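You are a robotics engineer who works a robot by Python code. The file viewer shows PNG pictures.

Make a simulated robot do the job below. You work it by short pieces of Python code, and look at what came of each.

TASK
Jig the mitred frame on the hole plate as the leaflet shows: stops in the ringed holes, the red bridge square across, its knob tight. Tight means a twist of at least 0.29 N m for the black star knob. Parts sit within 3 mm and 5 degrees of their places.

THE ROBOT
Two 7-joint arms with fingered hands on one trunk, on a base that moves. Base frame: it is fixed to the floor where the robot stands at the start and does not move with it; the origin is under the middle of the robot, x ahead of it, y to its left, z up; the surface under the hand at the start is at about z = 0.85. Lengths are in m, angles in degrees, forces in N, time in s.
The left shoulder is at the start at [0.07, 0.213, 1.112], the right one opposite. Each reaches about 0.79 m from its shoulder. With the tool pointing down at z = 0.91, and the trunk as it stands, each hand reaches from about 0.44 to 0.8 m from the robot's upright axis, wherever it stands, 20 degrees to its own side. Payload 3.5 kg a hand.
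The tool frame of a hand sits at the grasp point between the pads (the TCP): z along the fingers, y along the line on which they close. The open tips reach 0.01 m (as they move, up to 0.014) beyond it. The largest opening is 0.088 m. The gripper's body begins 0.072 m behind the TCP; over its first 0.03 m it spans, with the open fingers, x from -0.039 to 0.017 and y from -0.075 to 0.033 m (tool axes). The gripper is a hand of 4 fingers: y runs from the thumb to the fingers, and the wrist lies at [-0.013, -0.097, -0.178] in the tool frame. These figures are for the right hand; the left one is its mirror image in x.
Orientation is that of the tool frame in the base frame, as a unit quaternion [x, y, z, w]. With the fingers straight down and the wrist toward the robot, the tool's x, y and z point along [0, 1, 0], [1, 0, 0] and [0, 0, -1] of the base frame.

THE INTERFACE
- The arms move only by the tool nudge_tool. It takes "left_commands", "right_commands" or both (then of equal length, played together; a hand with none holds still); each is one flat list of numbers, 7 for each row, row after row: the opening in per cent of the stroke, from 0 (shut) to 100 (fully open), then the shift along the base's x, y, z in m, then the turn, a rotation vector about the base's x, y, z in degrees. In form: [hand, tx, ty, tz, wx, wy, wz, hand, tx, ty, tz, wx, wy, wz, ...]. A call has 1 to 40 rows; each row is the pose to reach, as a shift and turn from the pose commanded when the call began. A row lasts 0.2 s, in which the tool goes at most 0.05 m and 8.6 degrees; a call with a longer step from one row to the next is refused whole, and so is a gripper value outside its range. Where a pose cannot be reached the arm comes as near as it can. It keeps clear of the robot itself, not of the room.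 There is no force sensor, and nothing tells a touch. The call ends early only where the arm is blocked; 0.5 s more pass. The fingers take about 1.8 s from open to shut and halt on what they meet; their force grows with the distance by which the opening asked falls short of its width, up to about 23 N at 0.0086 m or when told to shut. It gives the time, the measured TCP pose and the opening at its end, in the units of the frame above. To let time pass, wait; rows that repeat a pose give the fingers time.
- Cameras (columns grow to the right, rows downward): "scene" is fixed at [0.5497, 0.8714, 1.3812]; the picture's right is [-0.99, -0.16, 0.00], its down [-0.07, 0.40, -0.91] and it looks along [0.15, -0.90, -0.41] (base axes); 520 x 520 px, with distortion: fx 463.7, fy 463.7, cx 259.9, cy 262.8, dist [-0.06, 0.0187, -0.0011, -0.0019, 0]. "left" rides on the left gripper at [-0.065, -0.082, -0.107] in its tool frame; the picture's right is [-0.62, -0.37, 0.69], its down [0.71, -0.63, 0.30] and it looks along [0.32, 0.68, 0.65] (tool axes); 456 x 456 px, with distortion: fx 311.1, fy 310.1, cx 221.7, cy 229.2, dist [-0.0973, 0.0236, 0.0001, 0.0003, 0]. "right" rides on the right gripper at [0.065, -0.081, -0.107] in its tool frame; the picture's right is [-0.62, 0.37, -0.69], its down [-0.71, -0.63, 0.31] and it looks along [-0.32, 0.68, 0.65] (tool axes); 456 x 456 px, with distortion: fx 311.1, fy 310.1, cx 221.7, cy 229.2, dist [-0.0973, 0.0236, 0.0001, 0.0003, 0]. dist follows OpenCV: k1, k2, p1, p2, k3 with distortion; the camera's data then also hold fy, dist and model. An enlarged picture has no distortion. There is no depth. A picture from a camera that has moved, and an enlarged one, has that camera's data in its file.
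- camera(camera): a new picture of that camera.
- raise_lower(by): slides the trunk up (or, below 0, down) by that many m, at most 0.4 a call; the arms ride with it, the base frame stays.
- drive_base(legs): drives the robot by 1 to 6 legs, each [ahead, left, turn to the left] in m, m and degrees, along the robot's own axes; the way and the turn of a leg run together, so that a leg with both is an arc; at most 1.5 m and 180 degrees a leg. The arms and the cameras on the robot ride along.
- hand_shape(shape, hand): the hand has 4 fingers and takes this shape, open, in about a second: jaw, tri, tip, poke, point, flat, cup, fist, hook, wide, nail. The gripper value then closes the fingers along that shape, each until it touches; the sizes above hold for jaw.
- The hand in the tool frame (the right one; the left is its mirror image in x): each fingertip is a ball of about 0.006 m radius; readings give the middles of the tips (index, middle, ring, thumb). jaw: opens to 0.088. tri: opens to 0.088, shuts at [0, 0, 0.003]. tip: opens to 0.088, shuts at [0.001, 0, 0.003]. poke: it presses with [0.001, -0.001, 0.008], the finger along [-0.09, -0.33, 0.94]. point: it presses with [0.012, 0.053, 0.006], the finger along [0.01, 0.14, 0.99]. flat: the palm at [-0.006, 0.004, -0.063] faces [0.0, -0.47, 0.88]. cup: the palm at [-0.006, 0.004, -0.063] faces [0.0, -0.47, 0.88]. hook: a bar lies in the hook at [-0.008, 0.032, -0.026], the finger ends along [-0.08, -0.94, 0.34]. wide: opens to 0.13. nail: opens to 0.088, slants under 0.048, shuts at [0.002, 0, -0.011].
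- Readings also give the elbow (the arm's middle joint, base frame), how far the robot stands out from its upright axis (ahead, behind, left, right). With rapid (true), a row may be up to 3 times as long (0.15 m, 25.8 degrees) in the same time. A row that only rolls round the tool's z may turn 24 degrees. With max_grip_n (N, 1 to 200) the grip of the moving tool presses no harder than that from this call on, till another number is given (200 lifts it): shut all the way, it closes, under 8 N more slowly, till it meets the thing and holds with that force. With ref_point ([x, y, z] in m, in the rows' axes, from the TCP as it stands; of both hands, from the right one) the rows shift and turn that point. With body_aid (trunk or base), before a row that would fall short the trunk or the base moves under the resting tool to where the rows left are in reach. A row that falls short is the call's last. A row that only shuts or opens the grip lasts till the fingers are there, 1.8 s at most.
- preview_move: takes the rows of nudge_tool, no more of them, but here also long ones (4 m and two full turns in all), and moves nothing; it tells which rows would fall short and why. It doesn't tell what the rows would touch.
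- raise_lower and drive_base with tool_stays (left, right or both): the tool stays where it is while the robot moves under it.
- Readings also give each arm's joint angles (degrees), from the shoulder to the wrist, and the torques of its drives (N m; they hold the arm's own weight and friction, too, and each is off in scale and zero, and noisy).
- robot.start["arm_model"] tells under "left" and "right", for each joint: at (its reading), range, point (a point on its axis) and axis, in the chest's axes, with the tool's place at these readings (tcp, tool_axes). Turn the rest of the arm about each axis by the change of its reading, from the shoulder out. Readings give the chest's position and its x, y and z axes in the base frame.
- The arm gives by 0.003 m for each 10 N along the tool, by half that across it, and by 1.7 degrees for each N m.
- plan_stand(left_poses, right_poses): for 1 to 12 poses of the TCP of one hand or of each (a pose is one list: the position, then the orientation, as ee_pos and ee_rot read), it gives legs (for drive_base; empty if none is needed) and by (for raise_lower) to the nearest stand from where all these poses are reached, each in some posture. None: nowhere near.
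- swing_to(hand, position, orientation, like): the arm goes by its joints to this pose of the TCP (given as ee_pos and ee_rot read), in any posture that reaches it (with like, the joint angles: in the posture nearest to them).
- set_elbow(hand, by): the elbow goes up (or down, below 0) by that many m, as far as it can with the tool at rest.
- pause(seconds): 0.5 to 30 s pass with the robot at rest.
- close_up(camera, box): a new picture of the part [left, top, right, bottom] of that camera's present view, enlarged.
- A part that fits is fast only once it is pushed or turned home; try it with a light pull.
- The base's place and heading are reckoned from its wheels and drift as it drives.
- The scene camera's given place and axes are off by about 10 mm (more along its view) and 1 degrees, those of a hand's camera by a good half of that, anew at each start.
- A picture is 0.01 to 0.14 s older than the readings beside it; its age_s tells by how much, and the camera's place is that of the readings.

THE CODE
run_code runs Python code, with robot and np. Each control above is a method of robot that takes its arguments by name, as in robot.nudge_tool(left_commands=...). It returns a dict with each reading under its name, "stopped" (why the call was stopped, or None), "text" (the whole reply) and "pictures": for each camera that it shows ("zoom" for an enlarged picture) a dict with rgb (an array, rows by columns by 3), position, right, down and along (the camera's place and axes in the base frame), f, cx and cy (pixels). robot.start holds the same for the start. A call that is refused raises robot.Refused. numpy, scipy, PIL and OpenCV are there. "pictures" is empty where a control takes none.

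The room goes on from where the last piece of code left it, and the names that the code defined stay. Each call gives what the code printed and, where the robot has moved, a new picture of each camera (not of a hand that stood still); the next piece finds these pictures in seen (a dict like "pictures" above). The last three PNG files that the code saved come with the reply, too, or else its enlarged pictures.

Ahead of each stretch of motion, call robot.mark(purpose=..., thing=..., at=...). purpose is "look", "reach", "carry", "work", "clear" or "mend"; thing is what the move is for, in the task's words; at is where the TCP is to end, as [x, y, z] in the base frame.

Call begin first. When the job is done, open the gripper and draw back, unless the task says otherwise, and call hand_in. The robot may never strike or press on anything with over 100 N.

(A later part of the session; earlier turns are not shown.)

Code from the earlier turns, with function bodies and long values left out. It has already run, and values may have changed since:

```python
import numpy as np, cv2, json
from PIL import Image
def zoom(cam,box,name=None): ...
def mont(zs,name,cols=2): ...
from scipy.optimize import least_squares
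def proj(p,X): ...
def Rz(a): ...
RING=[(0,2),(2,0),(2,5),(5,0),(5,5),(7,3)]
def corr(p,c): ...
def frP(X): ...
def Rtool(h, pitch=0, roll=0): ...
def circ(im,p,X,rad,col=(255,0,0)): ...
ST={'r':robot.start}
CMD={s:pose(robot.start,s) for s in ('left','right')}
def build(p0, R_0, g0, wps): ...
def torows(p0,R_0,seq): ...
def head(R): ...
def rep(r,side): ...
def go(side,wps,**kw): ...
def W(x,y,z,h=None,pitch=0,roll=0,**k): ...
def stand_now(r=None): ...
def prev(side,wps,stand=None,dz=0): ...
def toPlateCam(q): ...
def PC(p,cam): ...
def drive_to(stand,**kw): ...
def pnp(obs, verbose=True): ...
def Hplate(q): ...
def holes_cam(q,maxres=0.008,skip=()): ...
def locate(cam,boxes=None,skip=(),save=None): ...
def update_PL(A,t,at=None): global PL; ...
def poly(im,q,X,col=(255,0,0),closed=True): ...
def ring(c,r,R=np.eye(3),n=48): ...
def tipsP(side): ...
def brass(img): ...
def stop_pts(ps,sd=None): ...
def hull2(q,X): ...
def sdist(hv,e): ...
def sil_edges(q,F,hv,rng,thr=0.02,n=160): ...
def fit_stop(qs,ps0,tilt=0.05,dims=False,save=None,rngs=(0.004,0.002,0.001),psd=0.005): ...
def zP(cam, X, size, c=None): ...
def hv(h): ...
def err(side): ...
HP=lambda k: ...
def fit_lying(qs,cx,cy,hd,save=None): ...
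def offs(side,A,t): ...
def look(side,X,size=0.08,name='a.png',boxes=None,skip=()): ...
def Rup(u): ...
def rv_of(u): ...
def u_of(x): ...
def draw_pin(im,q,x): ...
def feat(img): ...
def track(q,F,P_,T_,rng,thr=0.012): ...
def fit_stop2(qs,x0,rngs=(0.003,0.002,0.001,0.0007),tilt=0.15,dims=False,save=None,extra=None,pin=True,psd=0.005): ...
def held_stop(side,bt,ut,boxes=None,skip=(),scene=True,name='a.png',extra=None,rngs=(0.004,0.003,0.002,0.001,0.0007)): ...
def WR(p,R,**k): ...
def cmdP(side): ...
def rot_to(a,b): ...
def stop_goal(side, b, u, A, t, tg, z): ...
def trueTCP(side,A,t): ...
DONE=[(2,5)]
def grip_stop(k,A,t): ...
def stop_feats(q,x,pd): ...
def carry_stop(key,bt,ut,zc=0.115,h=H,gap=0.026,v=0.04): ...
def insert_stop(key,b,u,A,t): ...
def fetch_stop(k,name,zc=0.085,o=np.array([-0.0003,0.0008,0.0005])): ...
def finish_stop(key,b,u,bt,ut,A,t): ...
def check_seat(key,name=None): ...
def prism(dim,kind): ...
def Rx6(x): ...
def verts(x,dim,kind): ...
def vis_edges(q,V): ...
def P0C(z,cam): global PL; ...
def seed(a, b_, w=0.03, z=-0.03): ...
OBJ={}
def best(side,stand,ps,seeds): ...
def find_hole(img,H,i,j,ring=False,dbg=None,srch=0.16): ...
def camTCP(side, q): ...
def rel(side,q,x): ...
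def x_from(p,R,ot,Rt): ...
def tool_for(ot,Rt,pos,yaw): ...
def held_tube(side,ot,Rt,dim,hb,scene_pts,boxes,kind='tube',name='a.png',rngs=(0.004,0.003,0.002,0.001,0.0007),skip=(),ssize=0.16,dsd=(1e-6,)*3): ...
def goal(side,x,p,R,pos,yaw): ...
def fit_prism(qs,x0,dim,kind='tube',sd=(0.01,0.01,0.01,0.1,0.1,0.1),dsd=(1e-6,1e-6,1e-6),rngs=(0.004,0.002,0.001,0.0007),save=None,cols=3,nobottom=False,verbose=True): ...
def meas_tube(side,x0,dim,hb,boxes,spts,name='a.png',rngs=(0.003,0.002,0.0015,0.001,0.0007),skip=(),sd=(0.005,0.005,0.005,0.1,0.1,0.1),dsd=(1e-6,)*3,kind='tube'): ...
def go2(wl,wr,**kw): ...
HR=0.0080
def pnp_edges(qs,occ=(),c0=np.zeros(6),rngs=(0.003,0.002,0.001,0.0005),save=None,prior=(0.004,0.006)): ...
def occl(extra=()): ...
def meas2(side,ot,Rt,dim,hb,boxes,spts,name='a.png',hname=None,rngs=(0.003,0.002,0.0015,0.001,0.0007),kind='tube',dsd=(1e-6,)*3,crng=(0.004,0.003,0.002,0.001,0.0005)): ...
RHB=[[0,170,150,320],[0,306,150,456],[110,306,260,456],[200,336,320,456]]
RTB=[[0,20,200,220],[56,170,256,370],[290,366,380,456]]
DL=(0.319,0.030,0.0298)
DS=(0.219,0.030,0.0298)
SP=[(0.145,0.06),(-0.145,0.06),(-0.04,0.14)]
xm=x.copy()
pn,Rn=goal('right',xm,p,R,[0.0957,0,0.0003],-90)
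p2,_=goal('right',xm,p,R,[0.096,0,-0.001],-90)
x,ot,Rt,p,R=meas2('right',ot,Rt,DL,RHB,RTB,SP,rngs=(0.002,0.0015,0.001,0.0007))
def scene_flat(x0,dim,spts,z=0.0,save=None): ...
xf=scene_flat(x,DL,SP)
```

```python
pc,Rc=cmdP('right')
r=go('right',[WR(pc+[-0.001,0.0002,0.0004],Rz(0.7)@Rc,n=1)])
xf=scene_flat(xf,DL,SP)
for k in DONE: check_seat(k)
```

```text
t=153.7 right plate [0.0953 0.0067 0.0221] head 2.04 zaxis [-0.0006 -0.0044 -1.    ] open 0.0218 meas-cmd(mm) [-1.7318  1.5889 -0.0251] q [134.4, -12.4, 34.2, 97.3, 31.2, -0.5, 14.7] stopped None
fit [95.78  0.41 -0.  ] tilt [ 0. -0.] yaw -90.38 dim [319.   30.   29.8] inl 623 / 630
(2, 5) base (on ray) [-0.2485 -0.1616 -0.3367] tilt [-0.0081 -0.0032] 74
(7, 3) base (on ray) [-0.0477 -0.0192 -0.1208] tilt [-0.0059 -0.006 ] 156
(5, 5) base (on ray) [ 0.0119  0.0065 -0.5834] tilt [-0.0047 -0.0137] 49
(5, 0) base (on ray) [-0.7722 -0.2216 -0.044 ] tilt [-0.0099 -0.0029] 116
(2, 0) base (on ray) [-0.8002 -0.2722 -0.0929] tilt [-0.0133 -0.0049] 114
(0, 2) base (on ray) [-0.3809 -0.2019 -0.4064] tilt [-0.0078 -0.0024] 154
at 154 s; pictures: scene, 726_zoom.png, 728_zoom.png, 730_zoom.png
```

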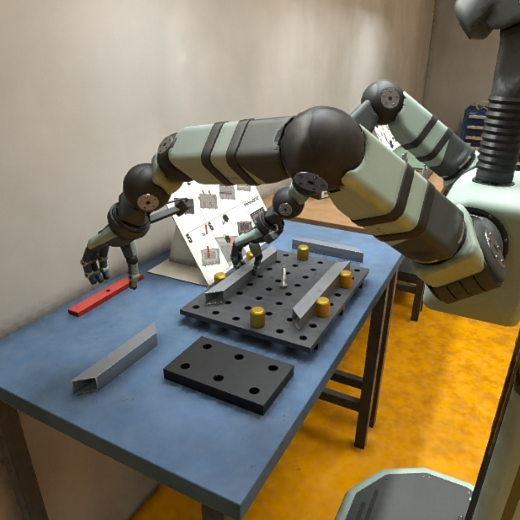

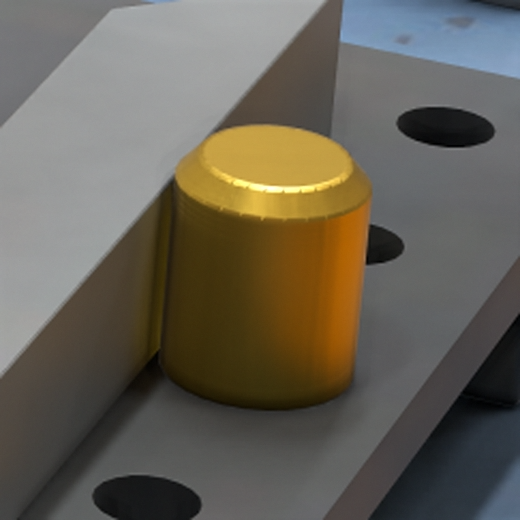

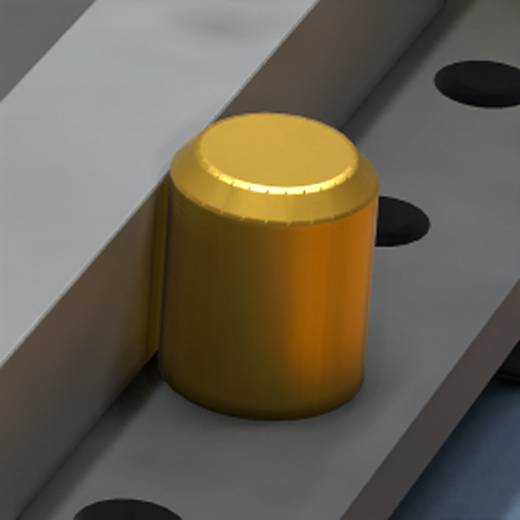

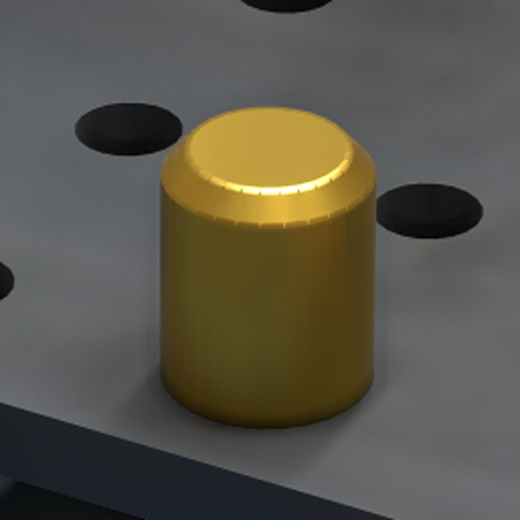

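```python
pc,Rc=cmdP('right')
robot.mark(purpose='clear',thing='far long tube',at=frP(pc+[0,0,0.06]).tolist())
go('right',[dict(g=60,n=1)])
robot.mark(purpose='reach',thing='short tube on the right',at=frP([0.004,-0.3135,-0.011]).tolist())
r=go('right',[WR(pc+[0,0,0.065],Rc,v=0.025,b=0.025),W(0.006,-0.3145,0.085,-90,b=0.035),W(0.006,-0.3145,0.025,-90,v=0.025)])
OBJ['far']=scene_flat(xf,DL,SP); OBJ['near']=scene_flat(OBJ['near'],DL,SP)
qs=[PC(zoom('right',b_),'right') for b_ in [[0,60,200,260],[80,210,280,410],[200,300,320,420]]]
ss=[zP('scene',[0.1,-0.31,-0.015],0.08),zP('scene',[-0.1,-0.31,-0.015],0.08)]
xs=fit_prism(ss,[0.0018,-0.3135,-0.0318,0,0,0],DS,sd=(0.01,0.01,0.0001,1e-4,1e-4,0.02))
xr=fit_prism(qs,xs[:6],DS,sd=(0.01,0.01,0.002,0.003,0.003,0.02),save='a.png',rngs=(0.005,0.003,0.002,0.001,0.0007))
ot,Rt=rel('right',qs[0],xr); p,R=camTCP('right',qs[0]); print(ot*1000,np.degrees(xr[5])-90-head(R),(p-cmdP('right')[0])*1000)
q=zP('scene',[0.0,-0.31,0.01],0.12); im=q['rgb'].copy()
for t_ in p+np.array(ST['r']['right_fingertips'])@R.T: circ(im,q,t_,0.006,(0,255,255))
Image.fromarray(im).save('b.png')
```

```text
t=155.2 right plate [0.0953 0.0068 0.0233] head 2.04 zaxis [-0.0006 -0.0044 -1.    ] open 0.0515 meas-cmd(mm) [-1.669   1.7156  1.1749] q [134.4, -12.4, 34.1, 97.2, 31.2, -0.6, 14.5] stopped None
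t=159.2 right plate [ 0.0039 -0.3138  0.0245] head -89.79 zaxis [ 0.  0. -1.] open 0.0516 meas-cmd(mm) [-2.0678  0.7123 -0.5034] q [137.1, 7.2, 17.6, 110.7, 59.3, -20.9, 71.9] stopped None
fit [93.86  3.98 -0.  ] tilt [ 0. -0.] yaw -90.12 dim [319.   30.   29.8] inl 641 / 657
fit [-95.84   0.53  -0.  ] tilt [0. 0.] yaw 90.1 dim [319.   30.   29.8] inl 625 / 638
fit [   0.63 -311.8   -31.82] tilt [-0.  0.] yaw -0.51 dim [219.   30.   29.8] inl 195 / 214
fit [  -0.3  -312.27  -34.54] tilt [0.02 0.04] yaw -0.05 dim [219.   30.   29.8] inl 298 / 315
[-2.9146 -1.1288 56.6284] -0.14742378588984195 [-3.2726  1.0977 -2.9146]
at 159 s; pictures: scene, right, a.png, b.png
```

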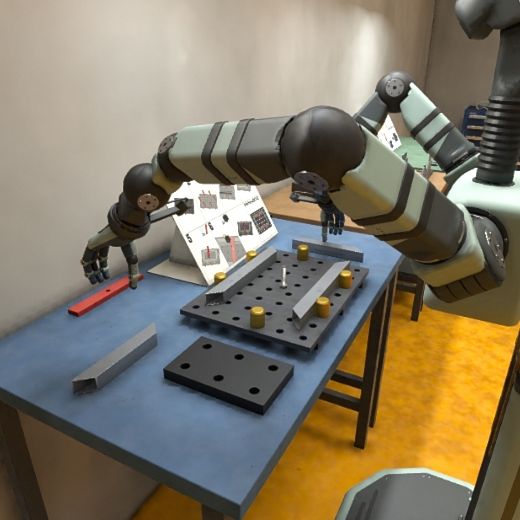

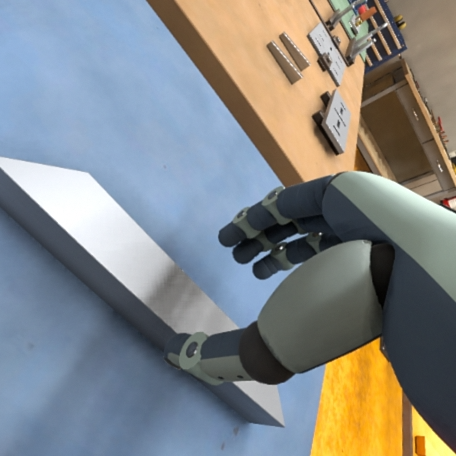

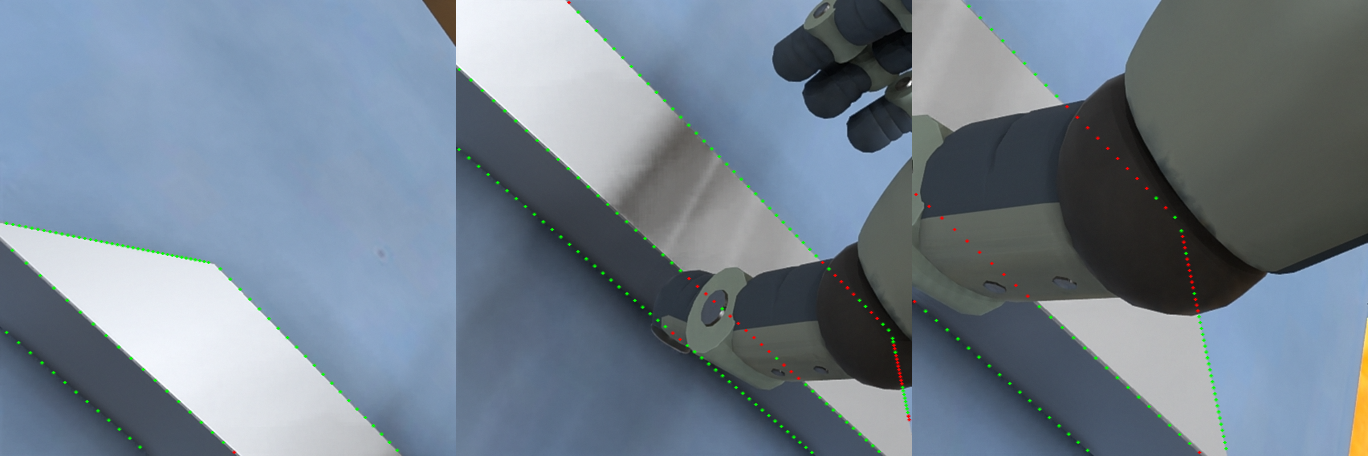

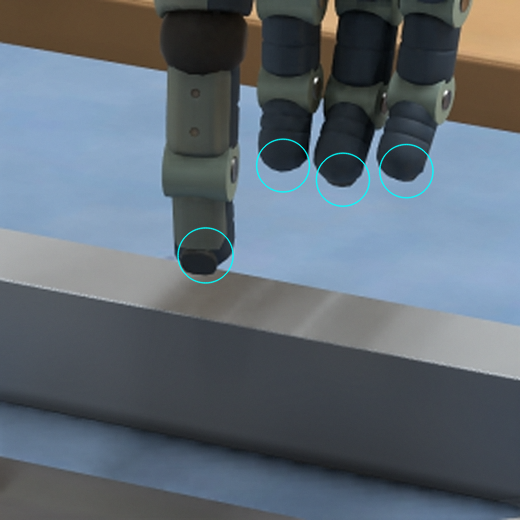

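```python
DL=(0.319,0.0298,0.0294); DS=(0.219,0.0298,0.0294)
xr=fit_prism(qs,xs[:6],DS,sd=(0.01,0.01,0.002,0.003,0.003,0.02),rngs=(0.004,0.003,0.002,0.001,0.0007))
ot,Rt=rel('right',qs[0],xr); print(ot*1000)
pc,Rc=cmdP('right'); want=np.array([-0.002,-0.0008,0.0208]); g=pc+Rc@(ot-want)
r=go('right',[WR([g[0],g[1],pc[2]-0.012],Rc,v=0.013),WR(g,Rc,v=0.013)])
r=go('right',[dict(g=0,n=1)],max_grip_n=18); print(r['right_fingertips'])
robot.mark(purpose='carry',thing='short tube to the right stop',at=frP([0,-0.1445,0.02]).tolist())
r=go('right',[WR(g+[0,0,0.025],Rc,v=0.012)]); print(r['right_fingertips'])
RSB=[[0,60,160,220],[56,170,256,370],[230,340,346,456]]
qs=[PC(zoom('right',b_),'right') for b_ in RSB]; p,R=camTCP('right',qs[0])
xr=fit_prism(qs,x_from(p,R,want,Rt),DS,sd=(0.005,0.005,0.005,0.1,0.1,0.1),save='a.png',rngs=(0.006,0.004,0.003,0.002,0.001,0.0007))
ot,Rt=rel('right',qs[0],xr); print(ot*1000)
pg,Rg=tool_for(ot,Rt,[0,-0.1445,0.04],180); pc,Rc=cmdP('right'); print(head(Rc),head(Rg))
wR=[WR([pc[0],pc[1],0.09],Rz(10)@Rc,v=0.028,b=0.03),WR([0.0,-0.23,0.105],Rtool(0),w=8,b=0.03),WR([pg[0],pg[1],0.095],Rg,w=8,b=0.015),WR(pg,Rg,v=0.015)]
print(robot.preview_move(right_commands=torows(*CMD['right'],build(*CMD['right'],0,wR)))['text'])
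```

```text
fit [  -0.36 -312.09  -33.94] tilt [-0.01 -0.06] yaw -0.03 dim [219.   29.8  29.4] inl 293 / 304
[-2.9832 -1.2999 56.031 ]
t=160.2 right plate [ 0.0021 -0.3129 -0.0088] head -89.68 zaxis [-0.002  -0.0003 -1.    ] open 0.0516 meas-cmd(mm) [-2.9532  1.0601  1.4276] q [132.0, 7.0, 17.3, 110.1, 57.9, -17.3, 74.9] stopped None
t=162.2 right plate [ 0.002  -0.3128 -0.0089] head -89.68 zaxis [-0.002  -0.0003 -1.    ] open 0.0224 meas-cmd(mm) [-3.0171  1.2496  1.3276] q [132.0, 7.0, 17.3, 110.1, 57.9, -17.3, 74.9] stopped None
[[0.0048, 0.0166, 0.0031], [-0.0087, 0.0164, 0.0025], [-0.023, 0.0167, -0.0002], [-0.0002, -0.02, 0.0021]]
t=163.3 right plate [ 0.0028 -0.3121  0.0156] head -89.90 zaxis [-0.002  -0.0003 -1.    ] open 0.0222 meas-cmd(mm) [-2.1972  1.9481  0.8276] q [135.9, 6.9, 17.5, 110.4, 59.0, -20.5, 73.0] stopped None
[[0.0037, 0.0174, 0.0028], [-0.0087, 0.0161, 0.0024], [-0.0226, 0.0163, -0.0002], [0.0009, -0.02, 0.0019]]
fit [   3.06 -310.93   -7.35] tilt [-0.75  0.13] yaw -3.86 dim [219.   29.8  29.4] inl 321 / 329
[-1.6174 -0.959  23.4485]
-90.0 93.70292220990028
every row is in reach
right fingertips at the last pose, as now bent (base frame): [[0.588, -0.207, 0.944], [0.6, -0.211, 0.945], [0.614, -0.215, 0.948], [0.581, -0.244, 0.946]]
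at 163 s; pictures: scene, right, a.png
```

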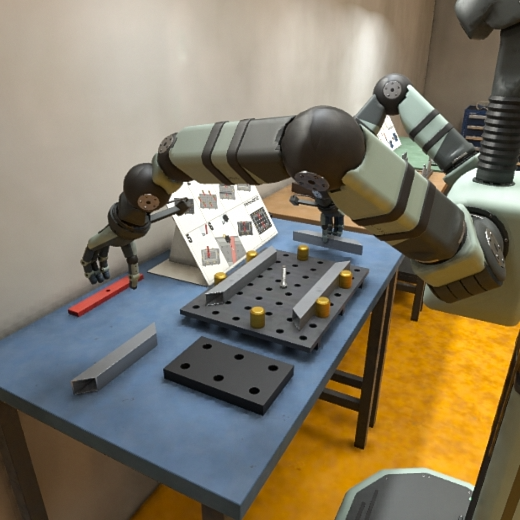

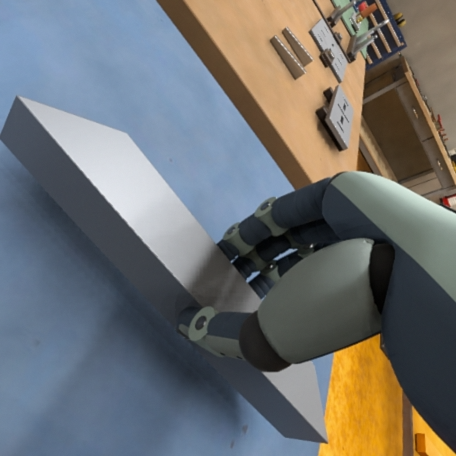

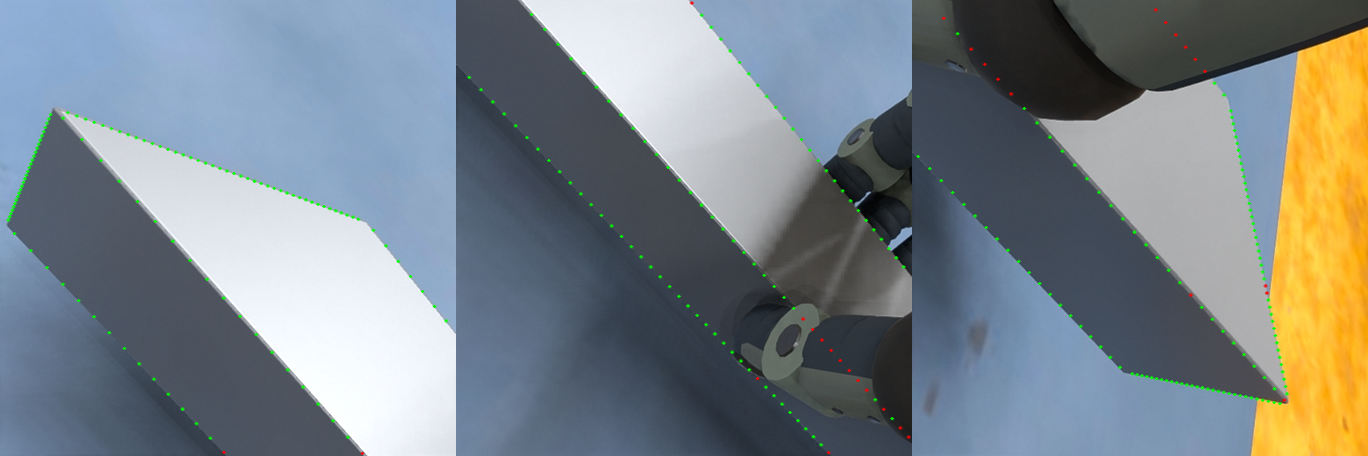

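```python
r=go('right',wR); print(r['right_fingertips'])
RHB2=[[0,0,170,170],[130,0,300,170],[0,170,150,320],[0,306,150,456],[110,306,260,456]]
SSP=[(0.09,0.07),(-0.09,0.07)]
x,ot,Rt,p,R=meas2('right',ot,Rt,DS,RHB2,RSB,SSP,hname='b.png')
```

```text
t=169.1 right plate [-0.0032 -0.1422  0.0634] head 93.81 zaxis [-0.002  -0.0106 -0.9999] open 0.0207 meas-cmd(mm) [-1.4987  1.1847 -0.0337] q [141.4, 31.3, 21.3, 108.1, 1.4, -41.8, -95.0] stopped None
[[0.0059, 0.0168, 0.0025], [-0.0096, 0.0172, 0.0041], [-0.0241, 0.0162, -0.0004], [0.0007, -0.021, 0.0032]]
edges 595 / 598 d mm [-1.1713  1.5428 -1.8405] deg [-0.0981 -0.0407  0.0299] sd [0.0667 0.0536 0.0317]
fit [  -0.56 -146.9    39.89] tilt [-0.37  0.64] yaw 182.63 dim [219.   29.8  29.4] inl 298 / 306
fit [  -1.2  -146.9    39.61] tilt [-0.66  0.19] yaw 182.42 dim [219.   29.8  29.4] inl 615 / 630
in tool [-1.5576 -1.3062 23.9778] tcp-cmd [-1.0485 -2.0563  0.1477]
at 169 s; pictures: scene, right, b.png, a.png
```

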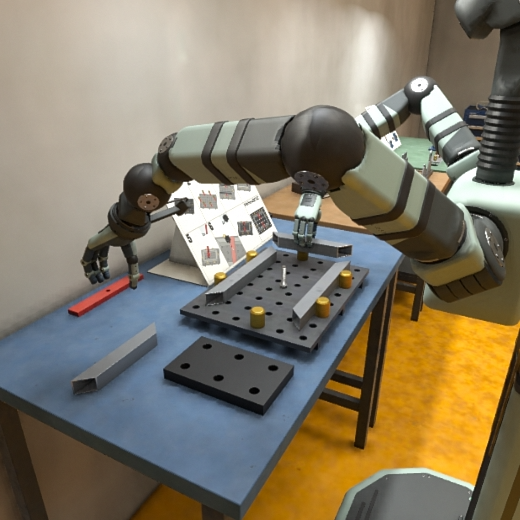

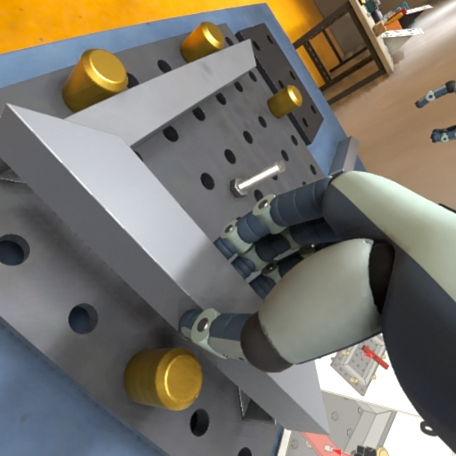

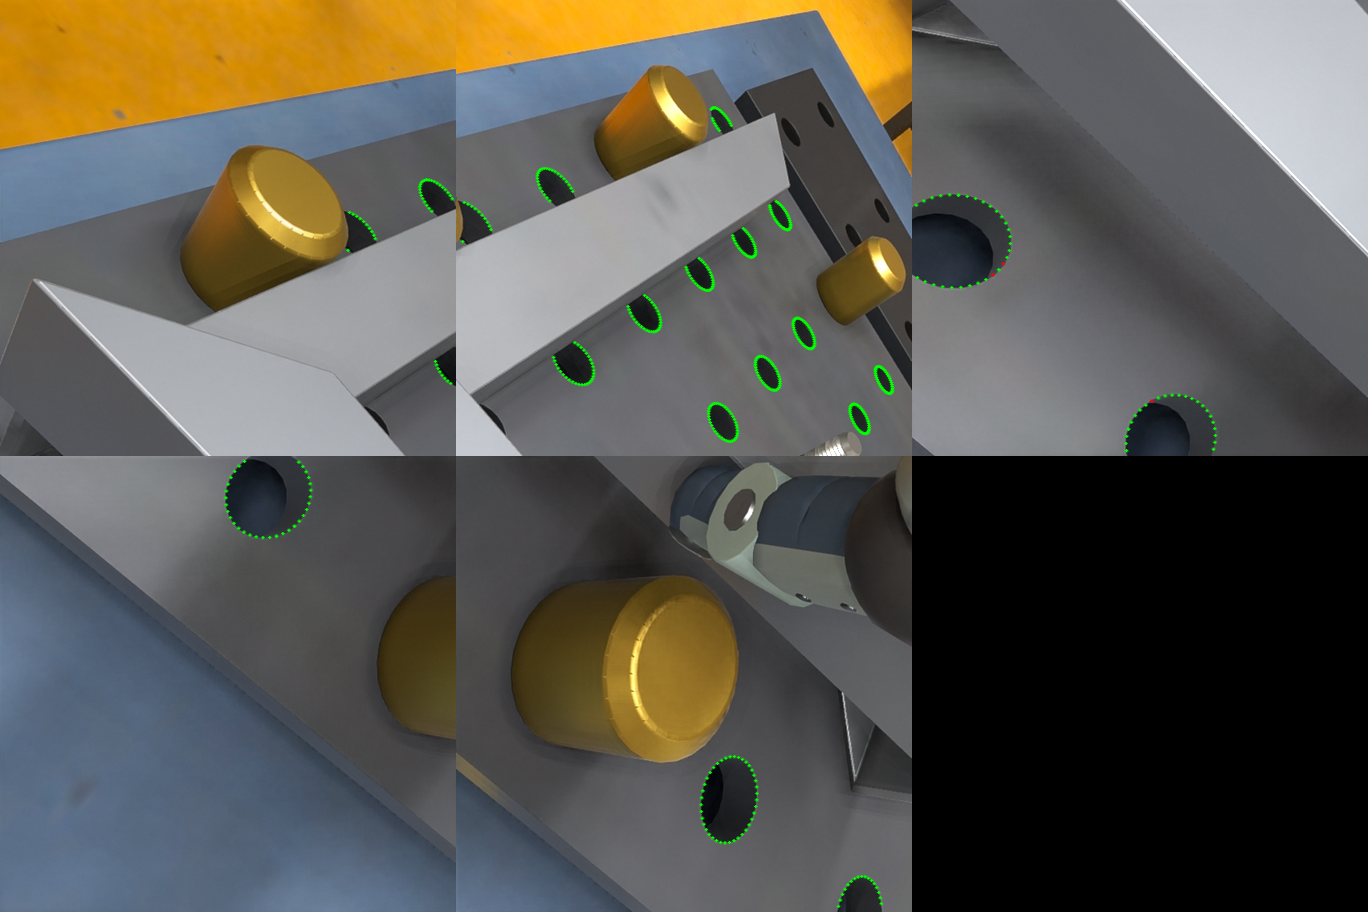

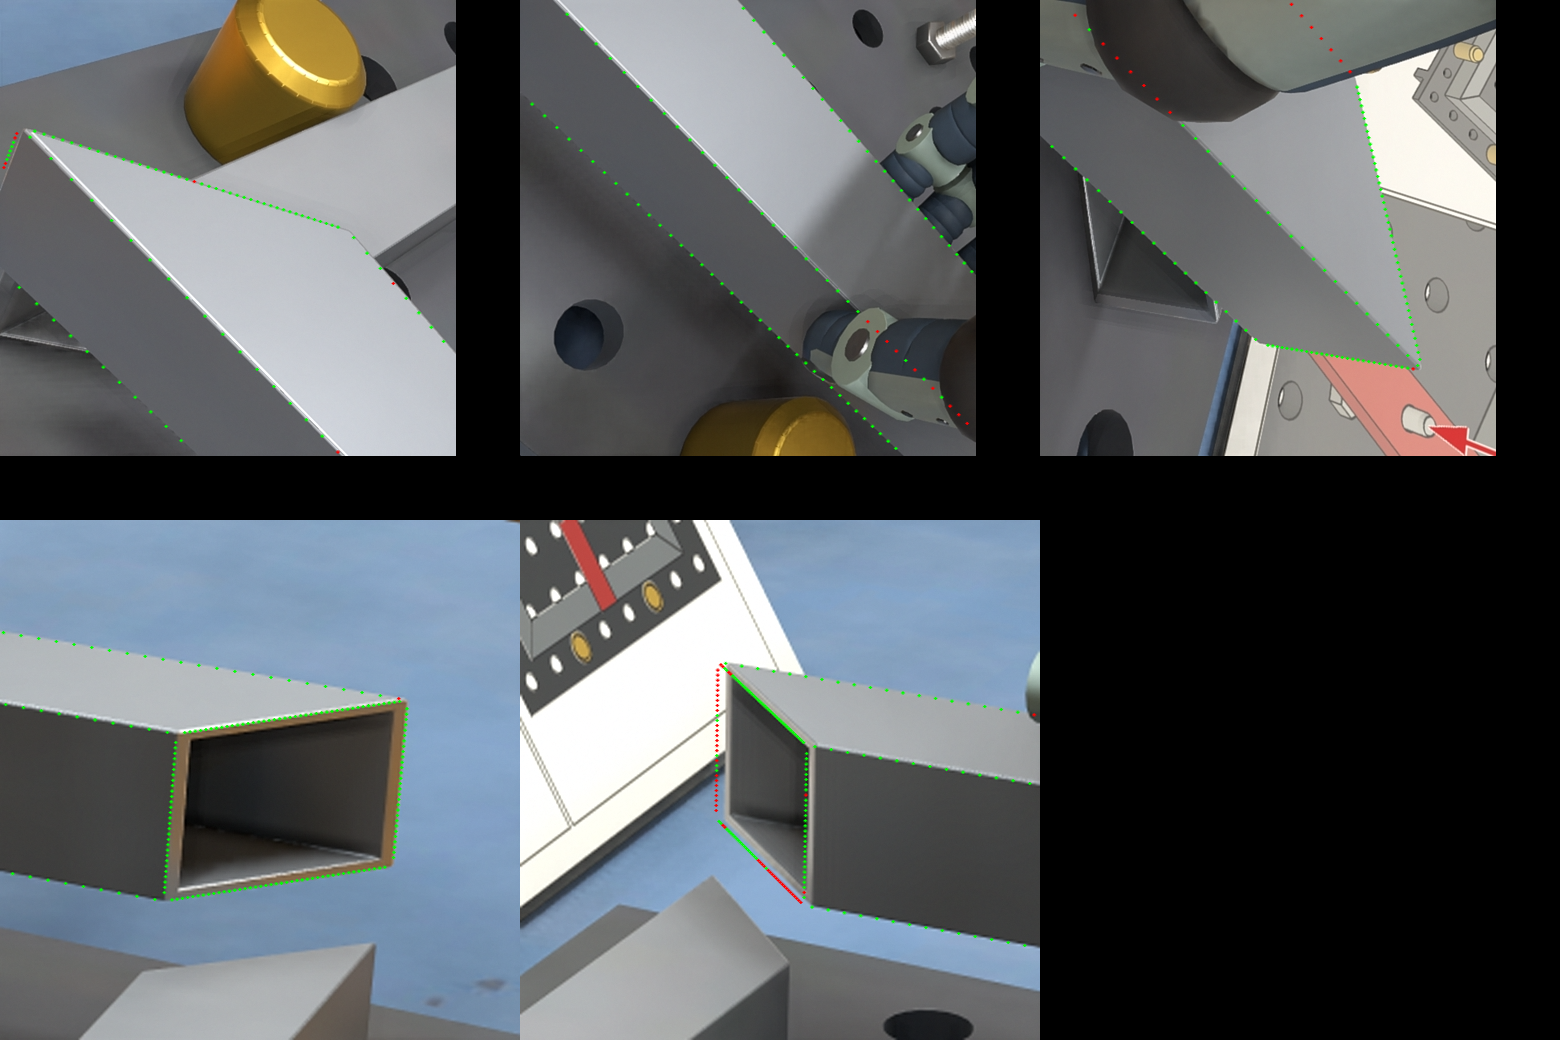

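```python
xm=x.copy(); xm[:3]=[-0.0009,-0.1469,0.0398]; xm[3:6]=np.radians([-0.5,0.4,182.5])
pn,Rn=goal('right',xm,p,R,[0.0005,-0.1441,0.033],180)
r=go('right',[WR(pn+[0,0,0.004],Rn,n=2),WR(pn,Rn,n=1)])
x,ot,Rt,p,R=meas2('right',ot,Rt,DS,RHB2,RSB,SSP,crng=(0.003,0.002,0.001,0.0005))
```

```text
t=170.2 right plate [-0.0009 -0.1391  0.0579] head 91.24 zaxis [ 0.0109 -0.0042 -0.9999] open 0.0207 meas-cmd(mm) [-0.4598  1.6102  1.2683] q [141.0, 31.9, 21.4, 109.2, 1.2, -38.5, -93.9] stopped None
edges 608 / 614 d mm [-1.043   1.2208 -2.3852] deg [-0.0301  0.1098 -0.0212] sd [0.0616 0.0514 0.031 ]
fit [   1.94 -143.76   34.88] tilt [ 0.12 -0.28] yaw -179.72 dim [219.   29.8  29.4] inl 302 / 305
fit [   1.39 -143.63   34.56] tilt [-0.07 -0.74] yaw -179.97 dim [219.   29.8  29.4] inl 590 / 623
in tool [-1.6189 -1.3082 23.923 ] tcp-cmd [-0.1167 -1.5904  1.8259]
at 170 s; pictures: scene, right, a.png
```

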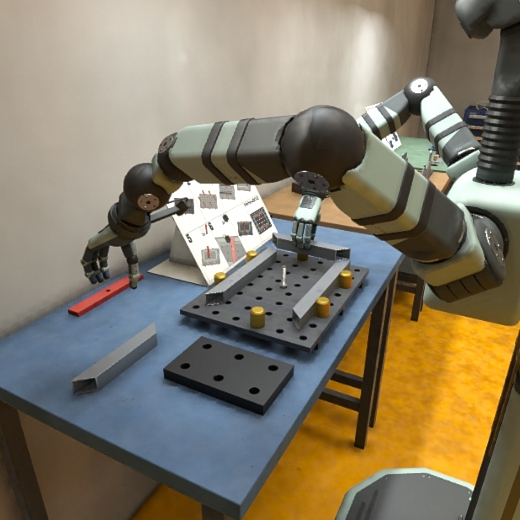

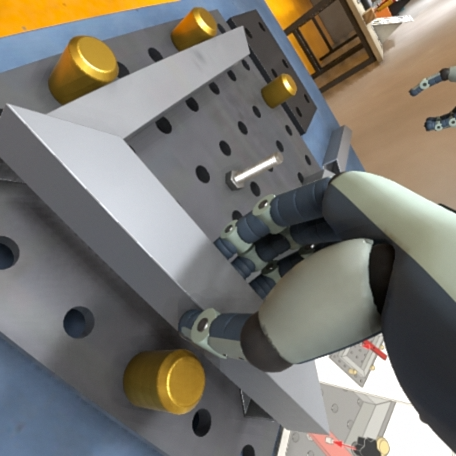

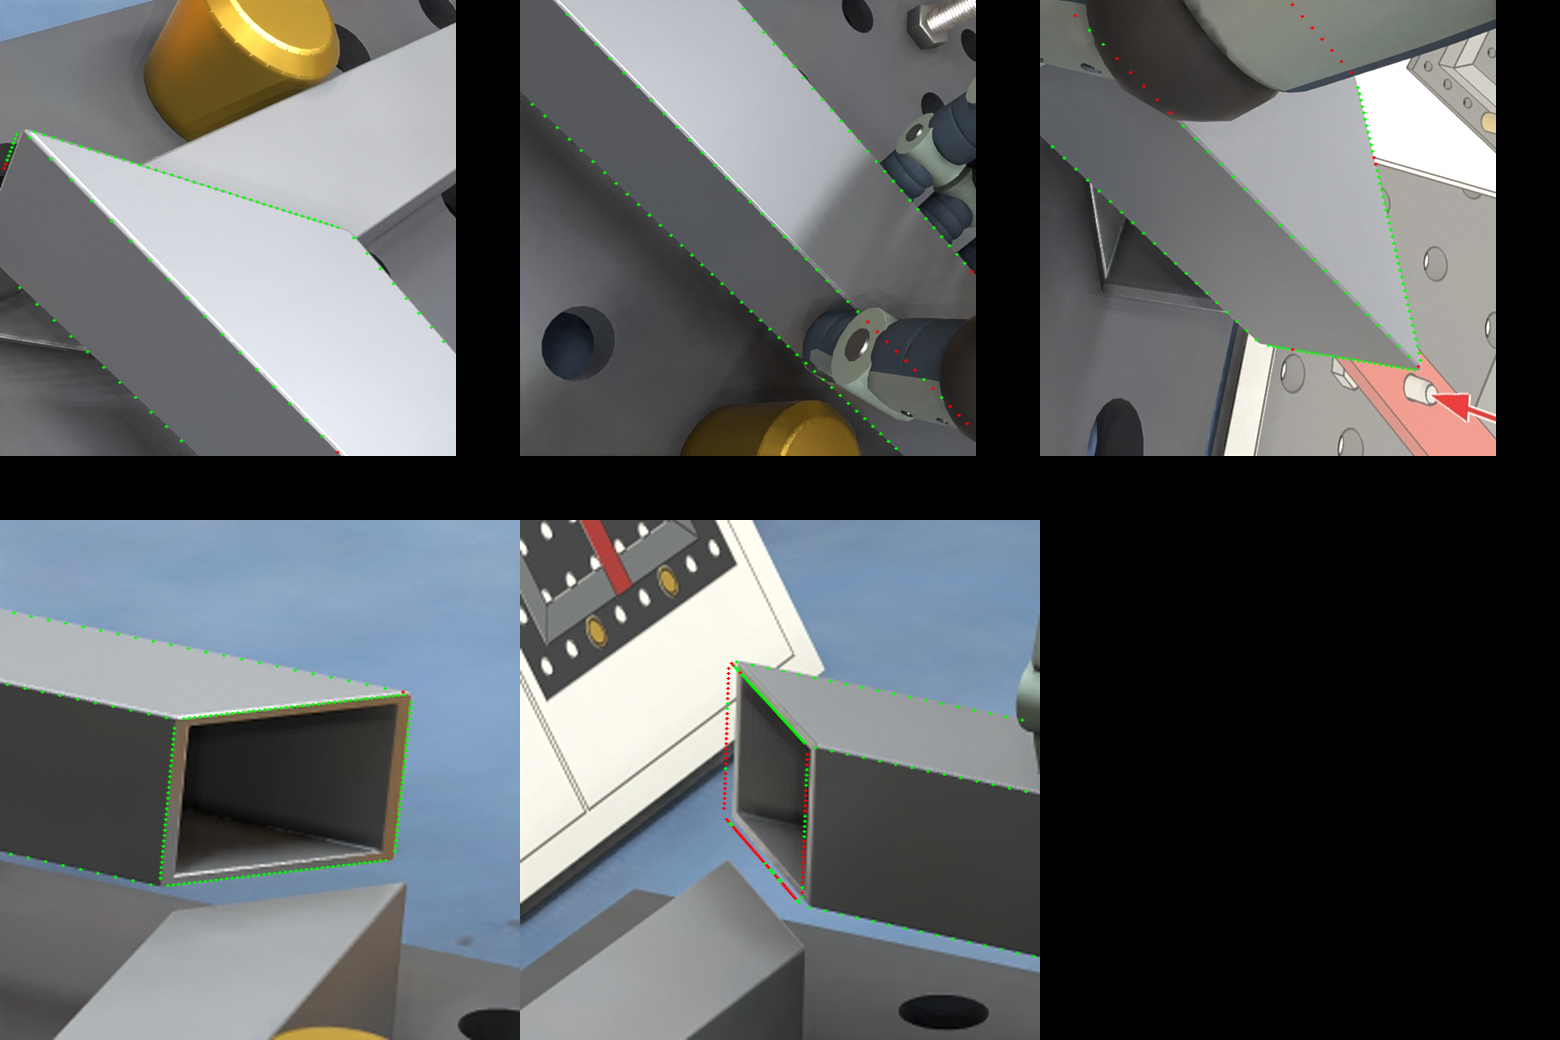

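```python
xm=x.copy(); xm[:3]=[0.0014,-0.1437,0.0347]; xm[3:6]=np.radians([0,-0.5,180.1])
pn,Rn=goal('right',xm,p,R,[0.0005,-0.1443,0.032],180)
r=go('right',[WR(pn,Rn,n=1),WR(pn+[0,0,-0.008],Rn,v=0.003)])
x,ot,Rt,p,R=meas2('right',ot,Rt,DS,RHB2,RSB,SSP,crng=(0.003,0.002,0.001,0.0005),dsd=(0.002,1e-6,1e-6))
```

```text
t=171.5 right plate [-0.0035 -0.1401  0.0472] head 91.38 zaxis [ 0.0003 -0.002  -1.    ] open 0.0199 meas-cmd(mm) [-2.391   1.2182  1.252 ] q [139.0, 31.7, 21.2, 108.8, 0.6, -37.9, -94.4] stopped None
edges 441 / 462 d mm [-1.9365  2.0852 -1.8191] deg [-0.1011  0.0572  0.0379] sd [0.0721 0.0864 0.143 ]
fit [   1.03 -143.36   22.4 ] tilt [-0.34 -0.28] yaw -180.05 dim [219.   29.8  29.4] inl 290 / 300
fit [   0.12 -143.41   22.37] tilt [-0.46 -0.77] yaw -180.32 dim [218.43  29.8   29.4 ] inl 518 / 565
in tool [-1.5428 -1.6549 23.7489] tcp-cmd [-0.3085 -0.5037  0.1767]
at 171 s; pictures: scene, right, a.png
```

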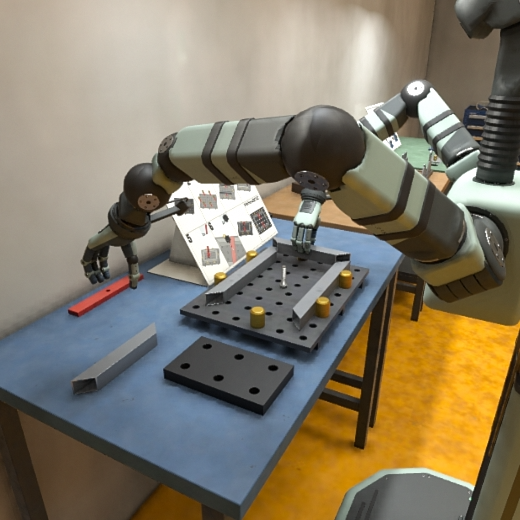

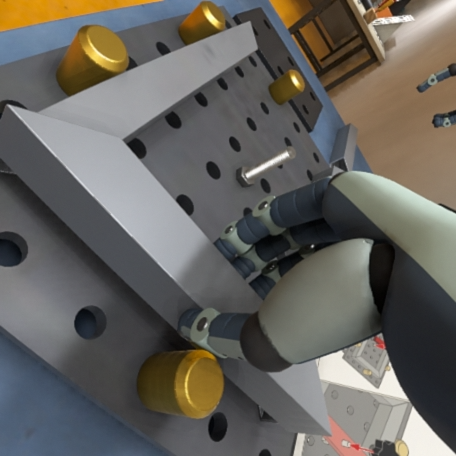

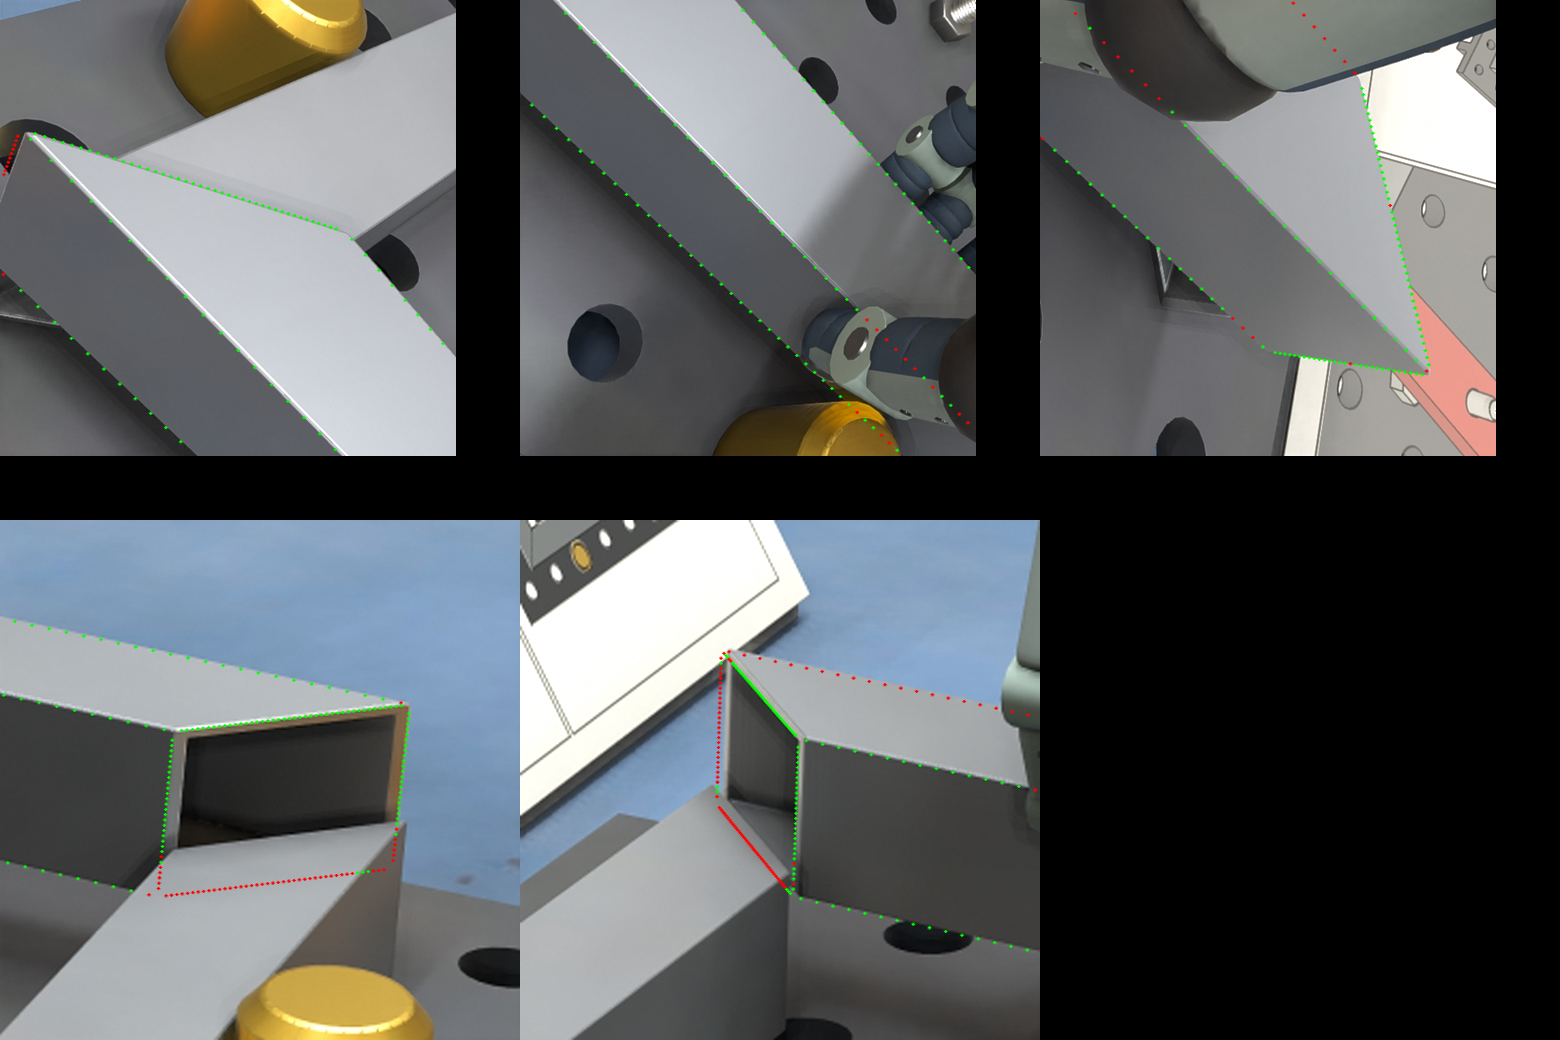

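```python
DS=(0.2184,0.0298,0.0294)
xm=x.copy(); xm[:3]=[0.0004,-0.1434,0.0224]; xm[3:6]=np.radians([-0.3,-0.5,179.8])
pn,Rn=goal('right',xm,p,R,[0.0,-0.1446,-0.002],180)
r=go('right',[WR(pn+[0,0,0.006],Rn,v=0.006),WR(pn,Rn,v=0.003)])
x,ot,Rt,p,R=meas2('right',ot,Rt,DS,RHB2,RSB,SSP,crng=(0.003,0.002,0.001,0.0005))
```

```text
t=172.9 right plate [-0.0031 -0.1413  0.0235] head 91.38 zaxis [ 0.0023 -0.0016 -1.    ] open 0.0199 meas-cmd(mm) [-1.7778  1.3163  1.9286] q [135.8, 31.4, 20.4, 108.6, -0.5, -35.4, -96.2] stopped None
edges 566 / 576 d mm [-1.9778  1.2826 -2.3876] deg [-0.0704  0.0444  0.0252] sd [0.049  0.0409 0.0272]
fit [   0.51 -144.85    0.52] tilt [ 0.24 -0.07] yaw 179.02 dim [218.4  29.8  29.4] inl 278 / 288
fit [   0.43 -144.76    0.17] tilt [-0.46 -0.02] yaw 179.13 dim [218.4  29.8  29.4] inl 476 / 502
in tool [-1.6147 -1.23   23.9963] tcp-cmd [ 0.1117 -0.9584  2.5943]
at 173 s; pictures: scene, right, a.png
```

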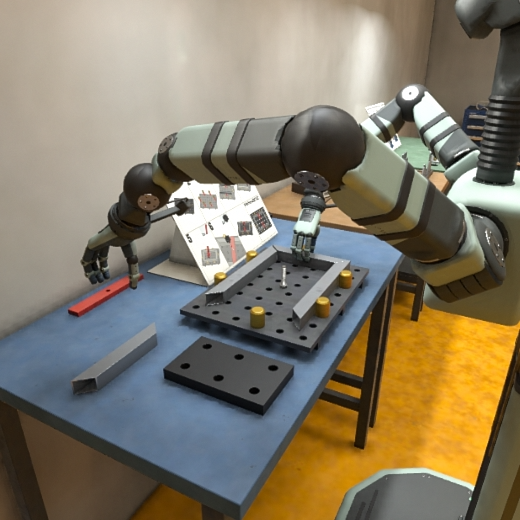

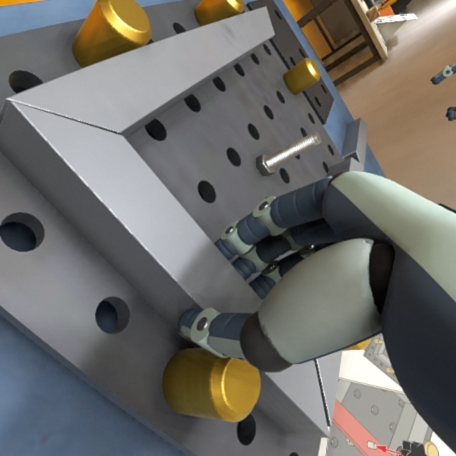

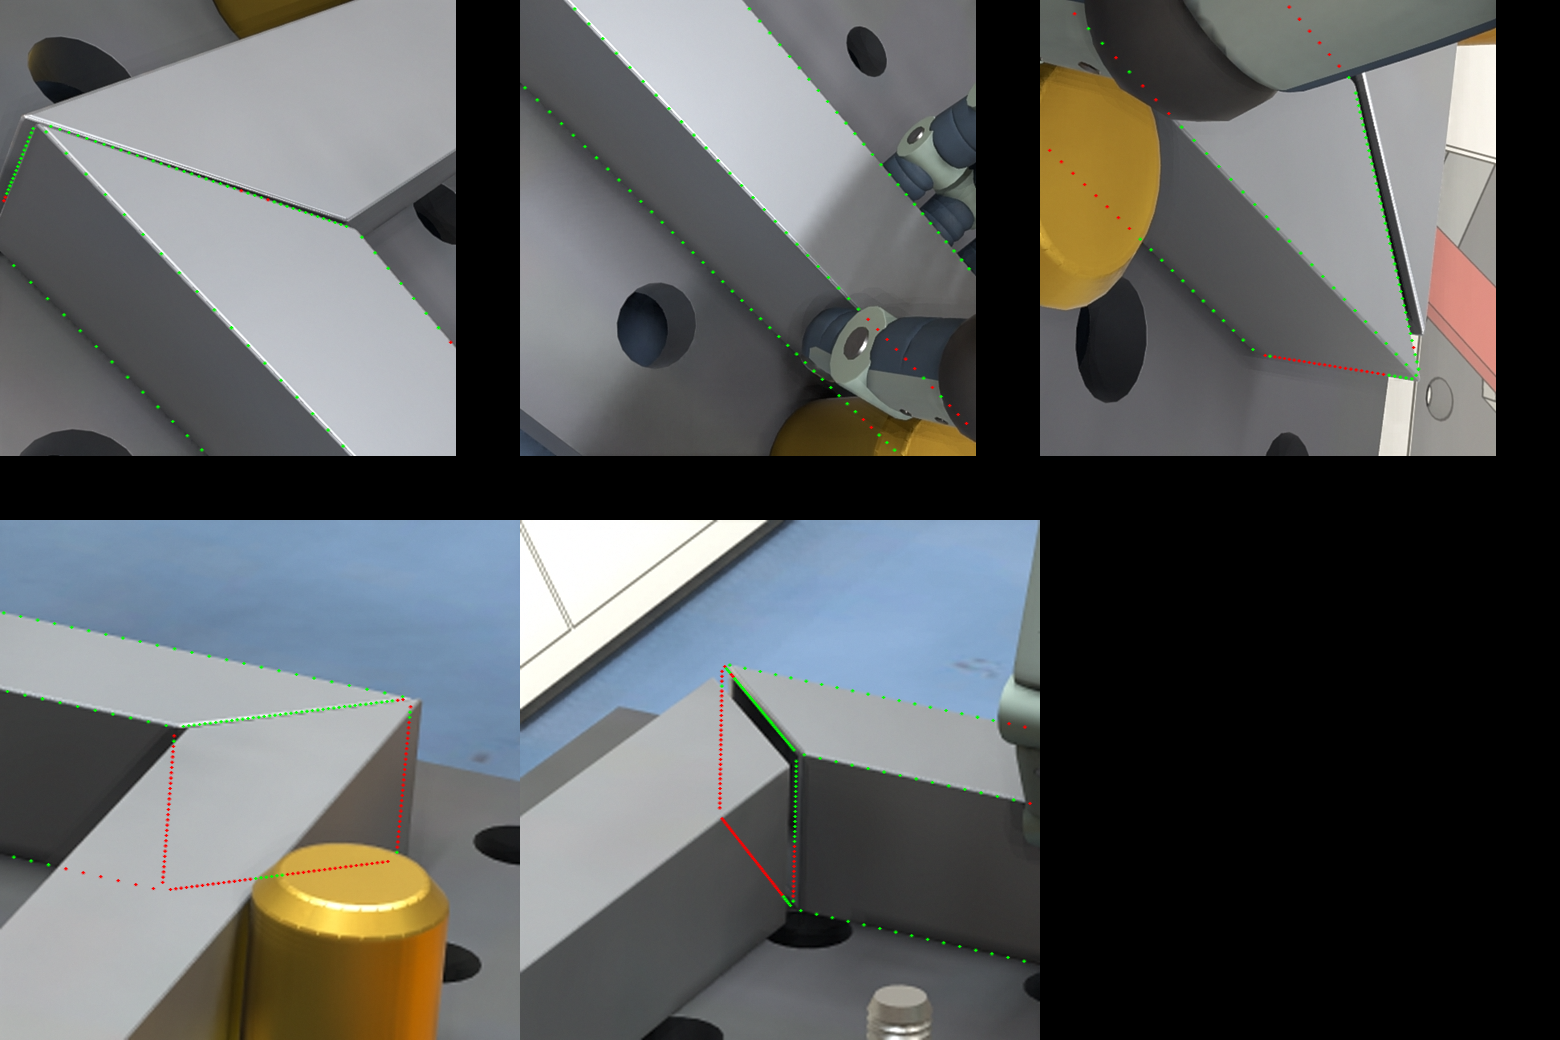

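```python
pc,Rc=cmdP('right')
r=go('right',[WR(pc+[0,0,0.0008],Rz(1.2)@Rc,n=1)])
OBJ['right']=scene_flat(x,DS,SSP)
pc,Rc=cmdP('right')
robot.mark(purpose='clear',thing='right short tube',at=frP(pc+[0,0,0.06]).tolist())
go('right',[dict(g=52,n=1)])
robot.mark(purpose='mend',thing='far long tube, 4 mm off',at=frP([0.094,0.004,0.02]).tolist())
r=go('right',[WR(pc+[-0.001,0,0.06],Rc,v=0.022,b=0.02),W(0.096,0.003,0.085,0,g=58,b=0.025),W(0.096,0.003,0.052,0,v=0.02)])
OBJ['right']=scene_flat(OBJ['right'],DS,SSP); OBJ['far']=scene_flat(OBJ['far'],DL,SP)
```

```text
t=173.3 right plate [-0.0032 -0.1421  0.024 ] head 92.30 zaxis [-0.0075 -0.0034 -1.    ] open 0.0199 meas-cmd(mm) [-1.8386  0.5571  1.6286] q [135.6, 31.0, 20.4, 107.8, -0.6, -36.9, -96.6] stopped None
fit [  -0.92 -144.82    0.  ] tilt [-0. -0.] yaw 180.25 dim [218.4  29.8  29.4] inl 213 / 248
t=175.2 right plate [-0.0029 -0.1417  0.0227] head 92.30 zaxis [-0.0071 -0.0054 -1.    ] open 0.0454 meas-cmd(mm) [-1.5234  0.8744  0.3286] q [135.3, 30.8, 20.4, 107.7, -0.6, -36.8, -96.6] stopped None
t=179.0 right plate [0.095  0.006  0.0527] head 0.07 zaxis [-0.004  -0.0021 -1.    ] open 0.0502 meas-cmd(mm) [-1.042   3.0324  0.6966] q [133.6, -6.1, 43.6, 96.1, 42.6, -2.0, 10.2] stopped None
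fit [  -0.89 -144.74    0.  ] tilt [-0. -0.] yaw 180.31 dim [218.4  29.8  29.4] inl 215 / 245
fit [94.17  3.17 -0.  ] tilt [ 0. -0.] yaw -90.11 dim [319.   29.8  29.4] inl 619 / 639
at 179 s; pictures: scene, right, 832_zoom.png, 834_zoom.png, 836_zoom.png
```

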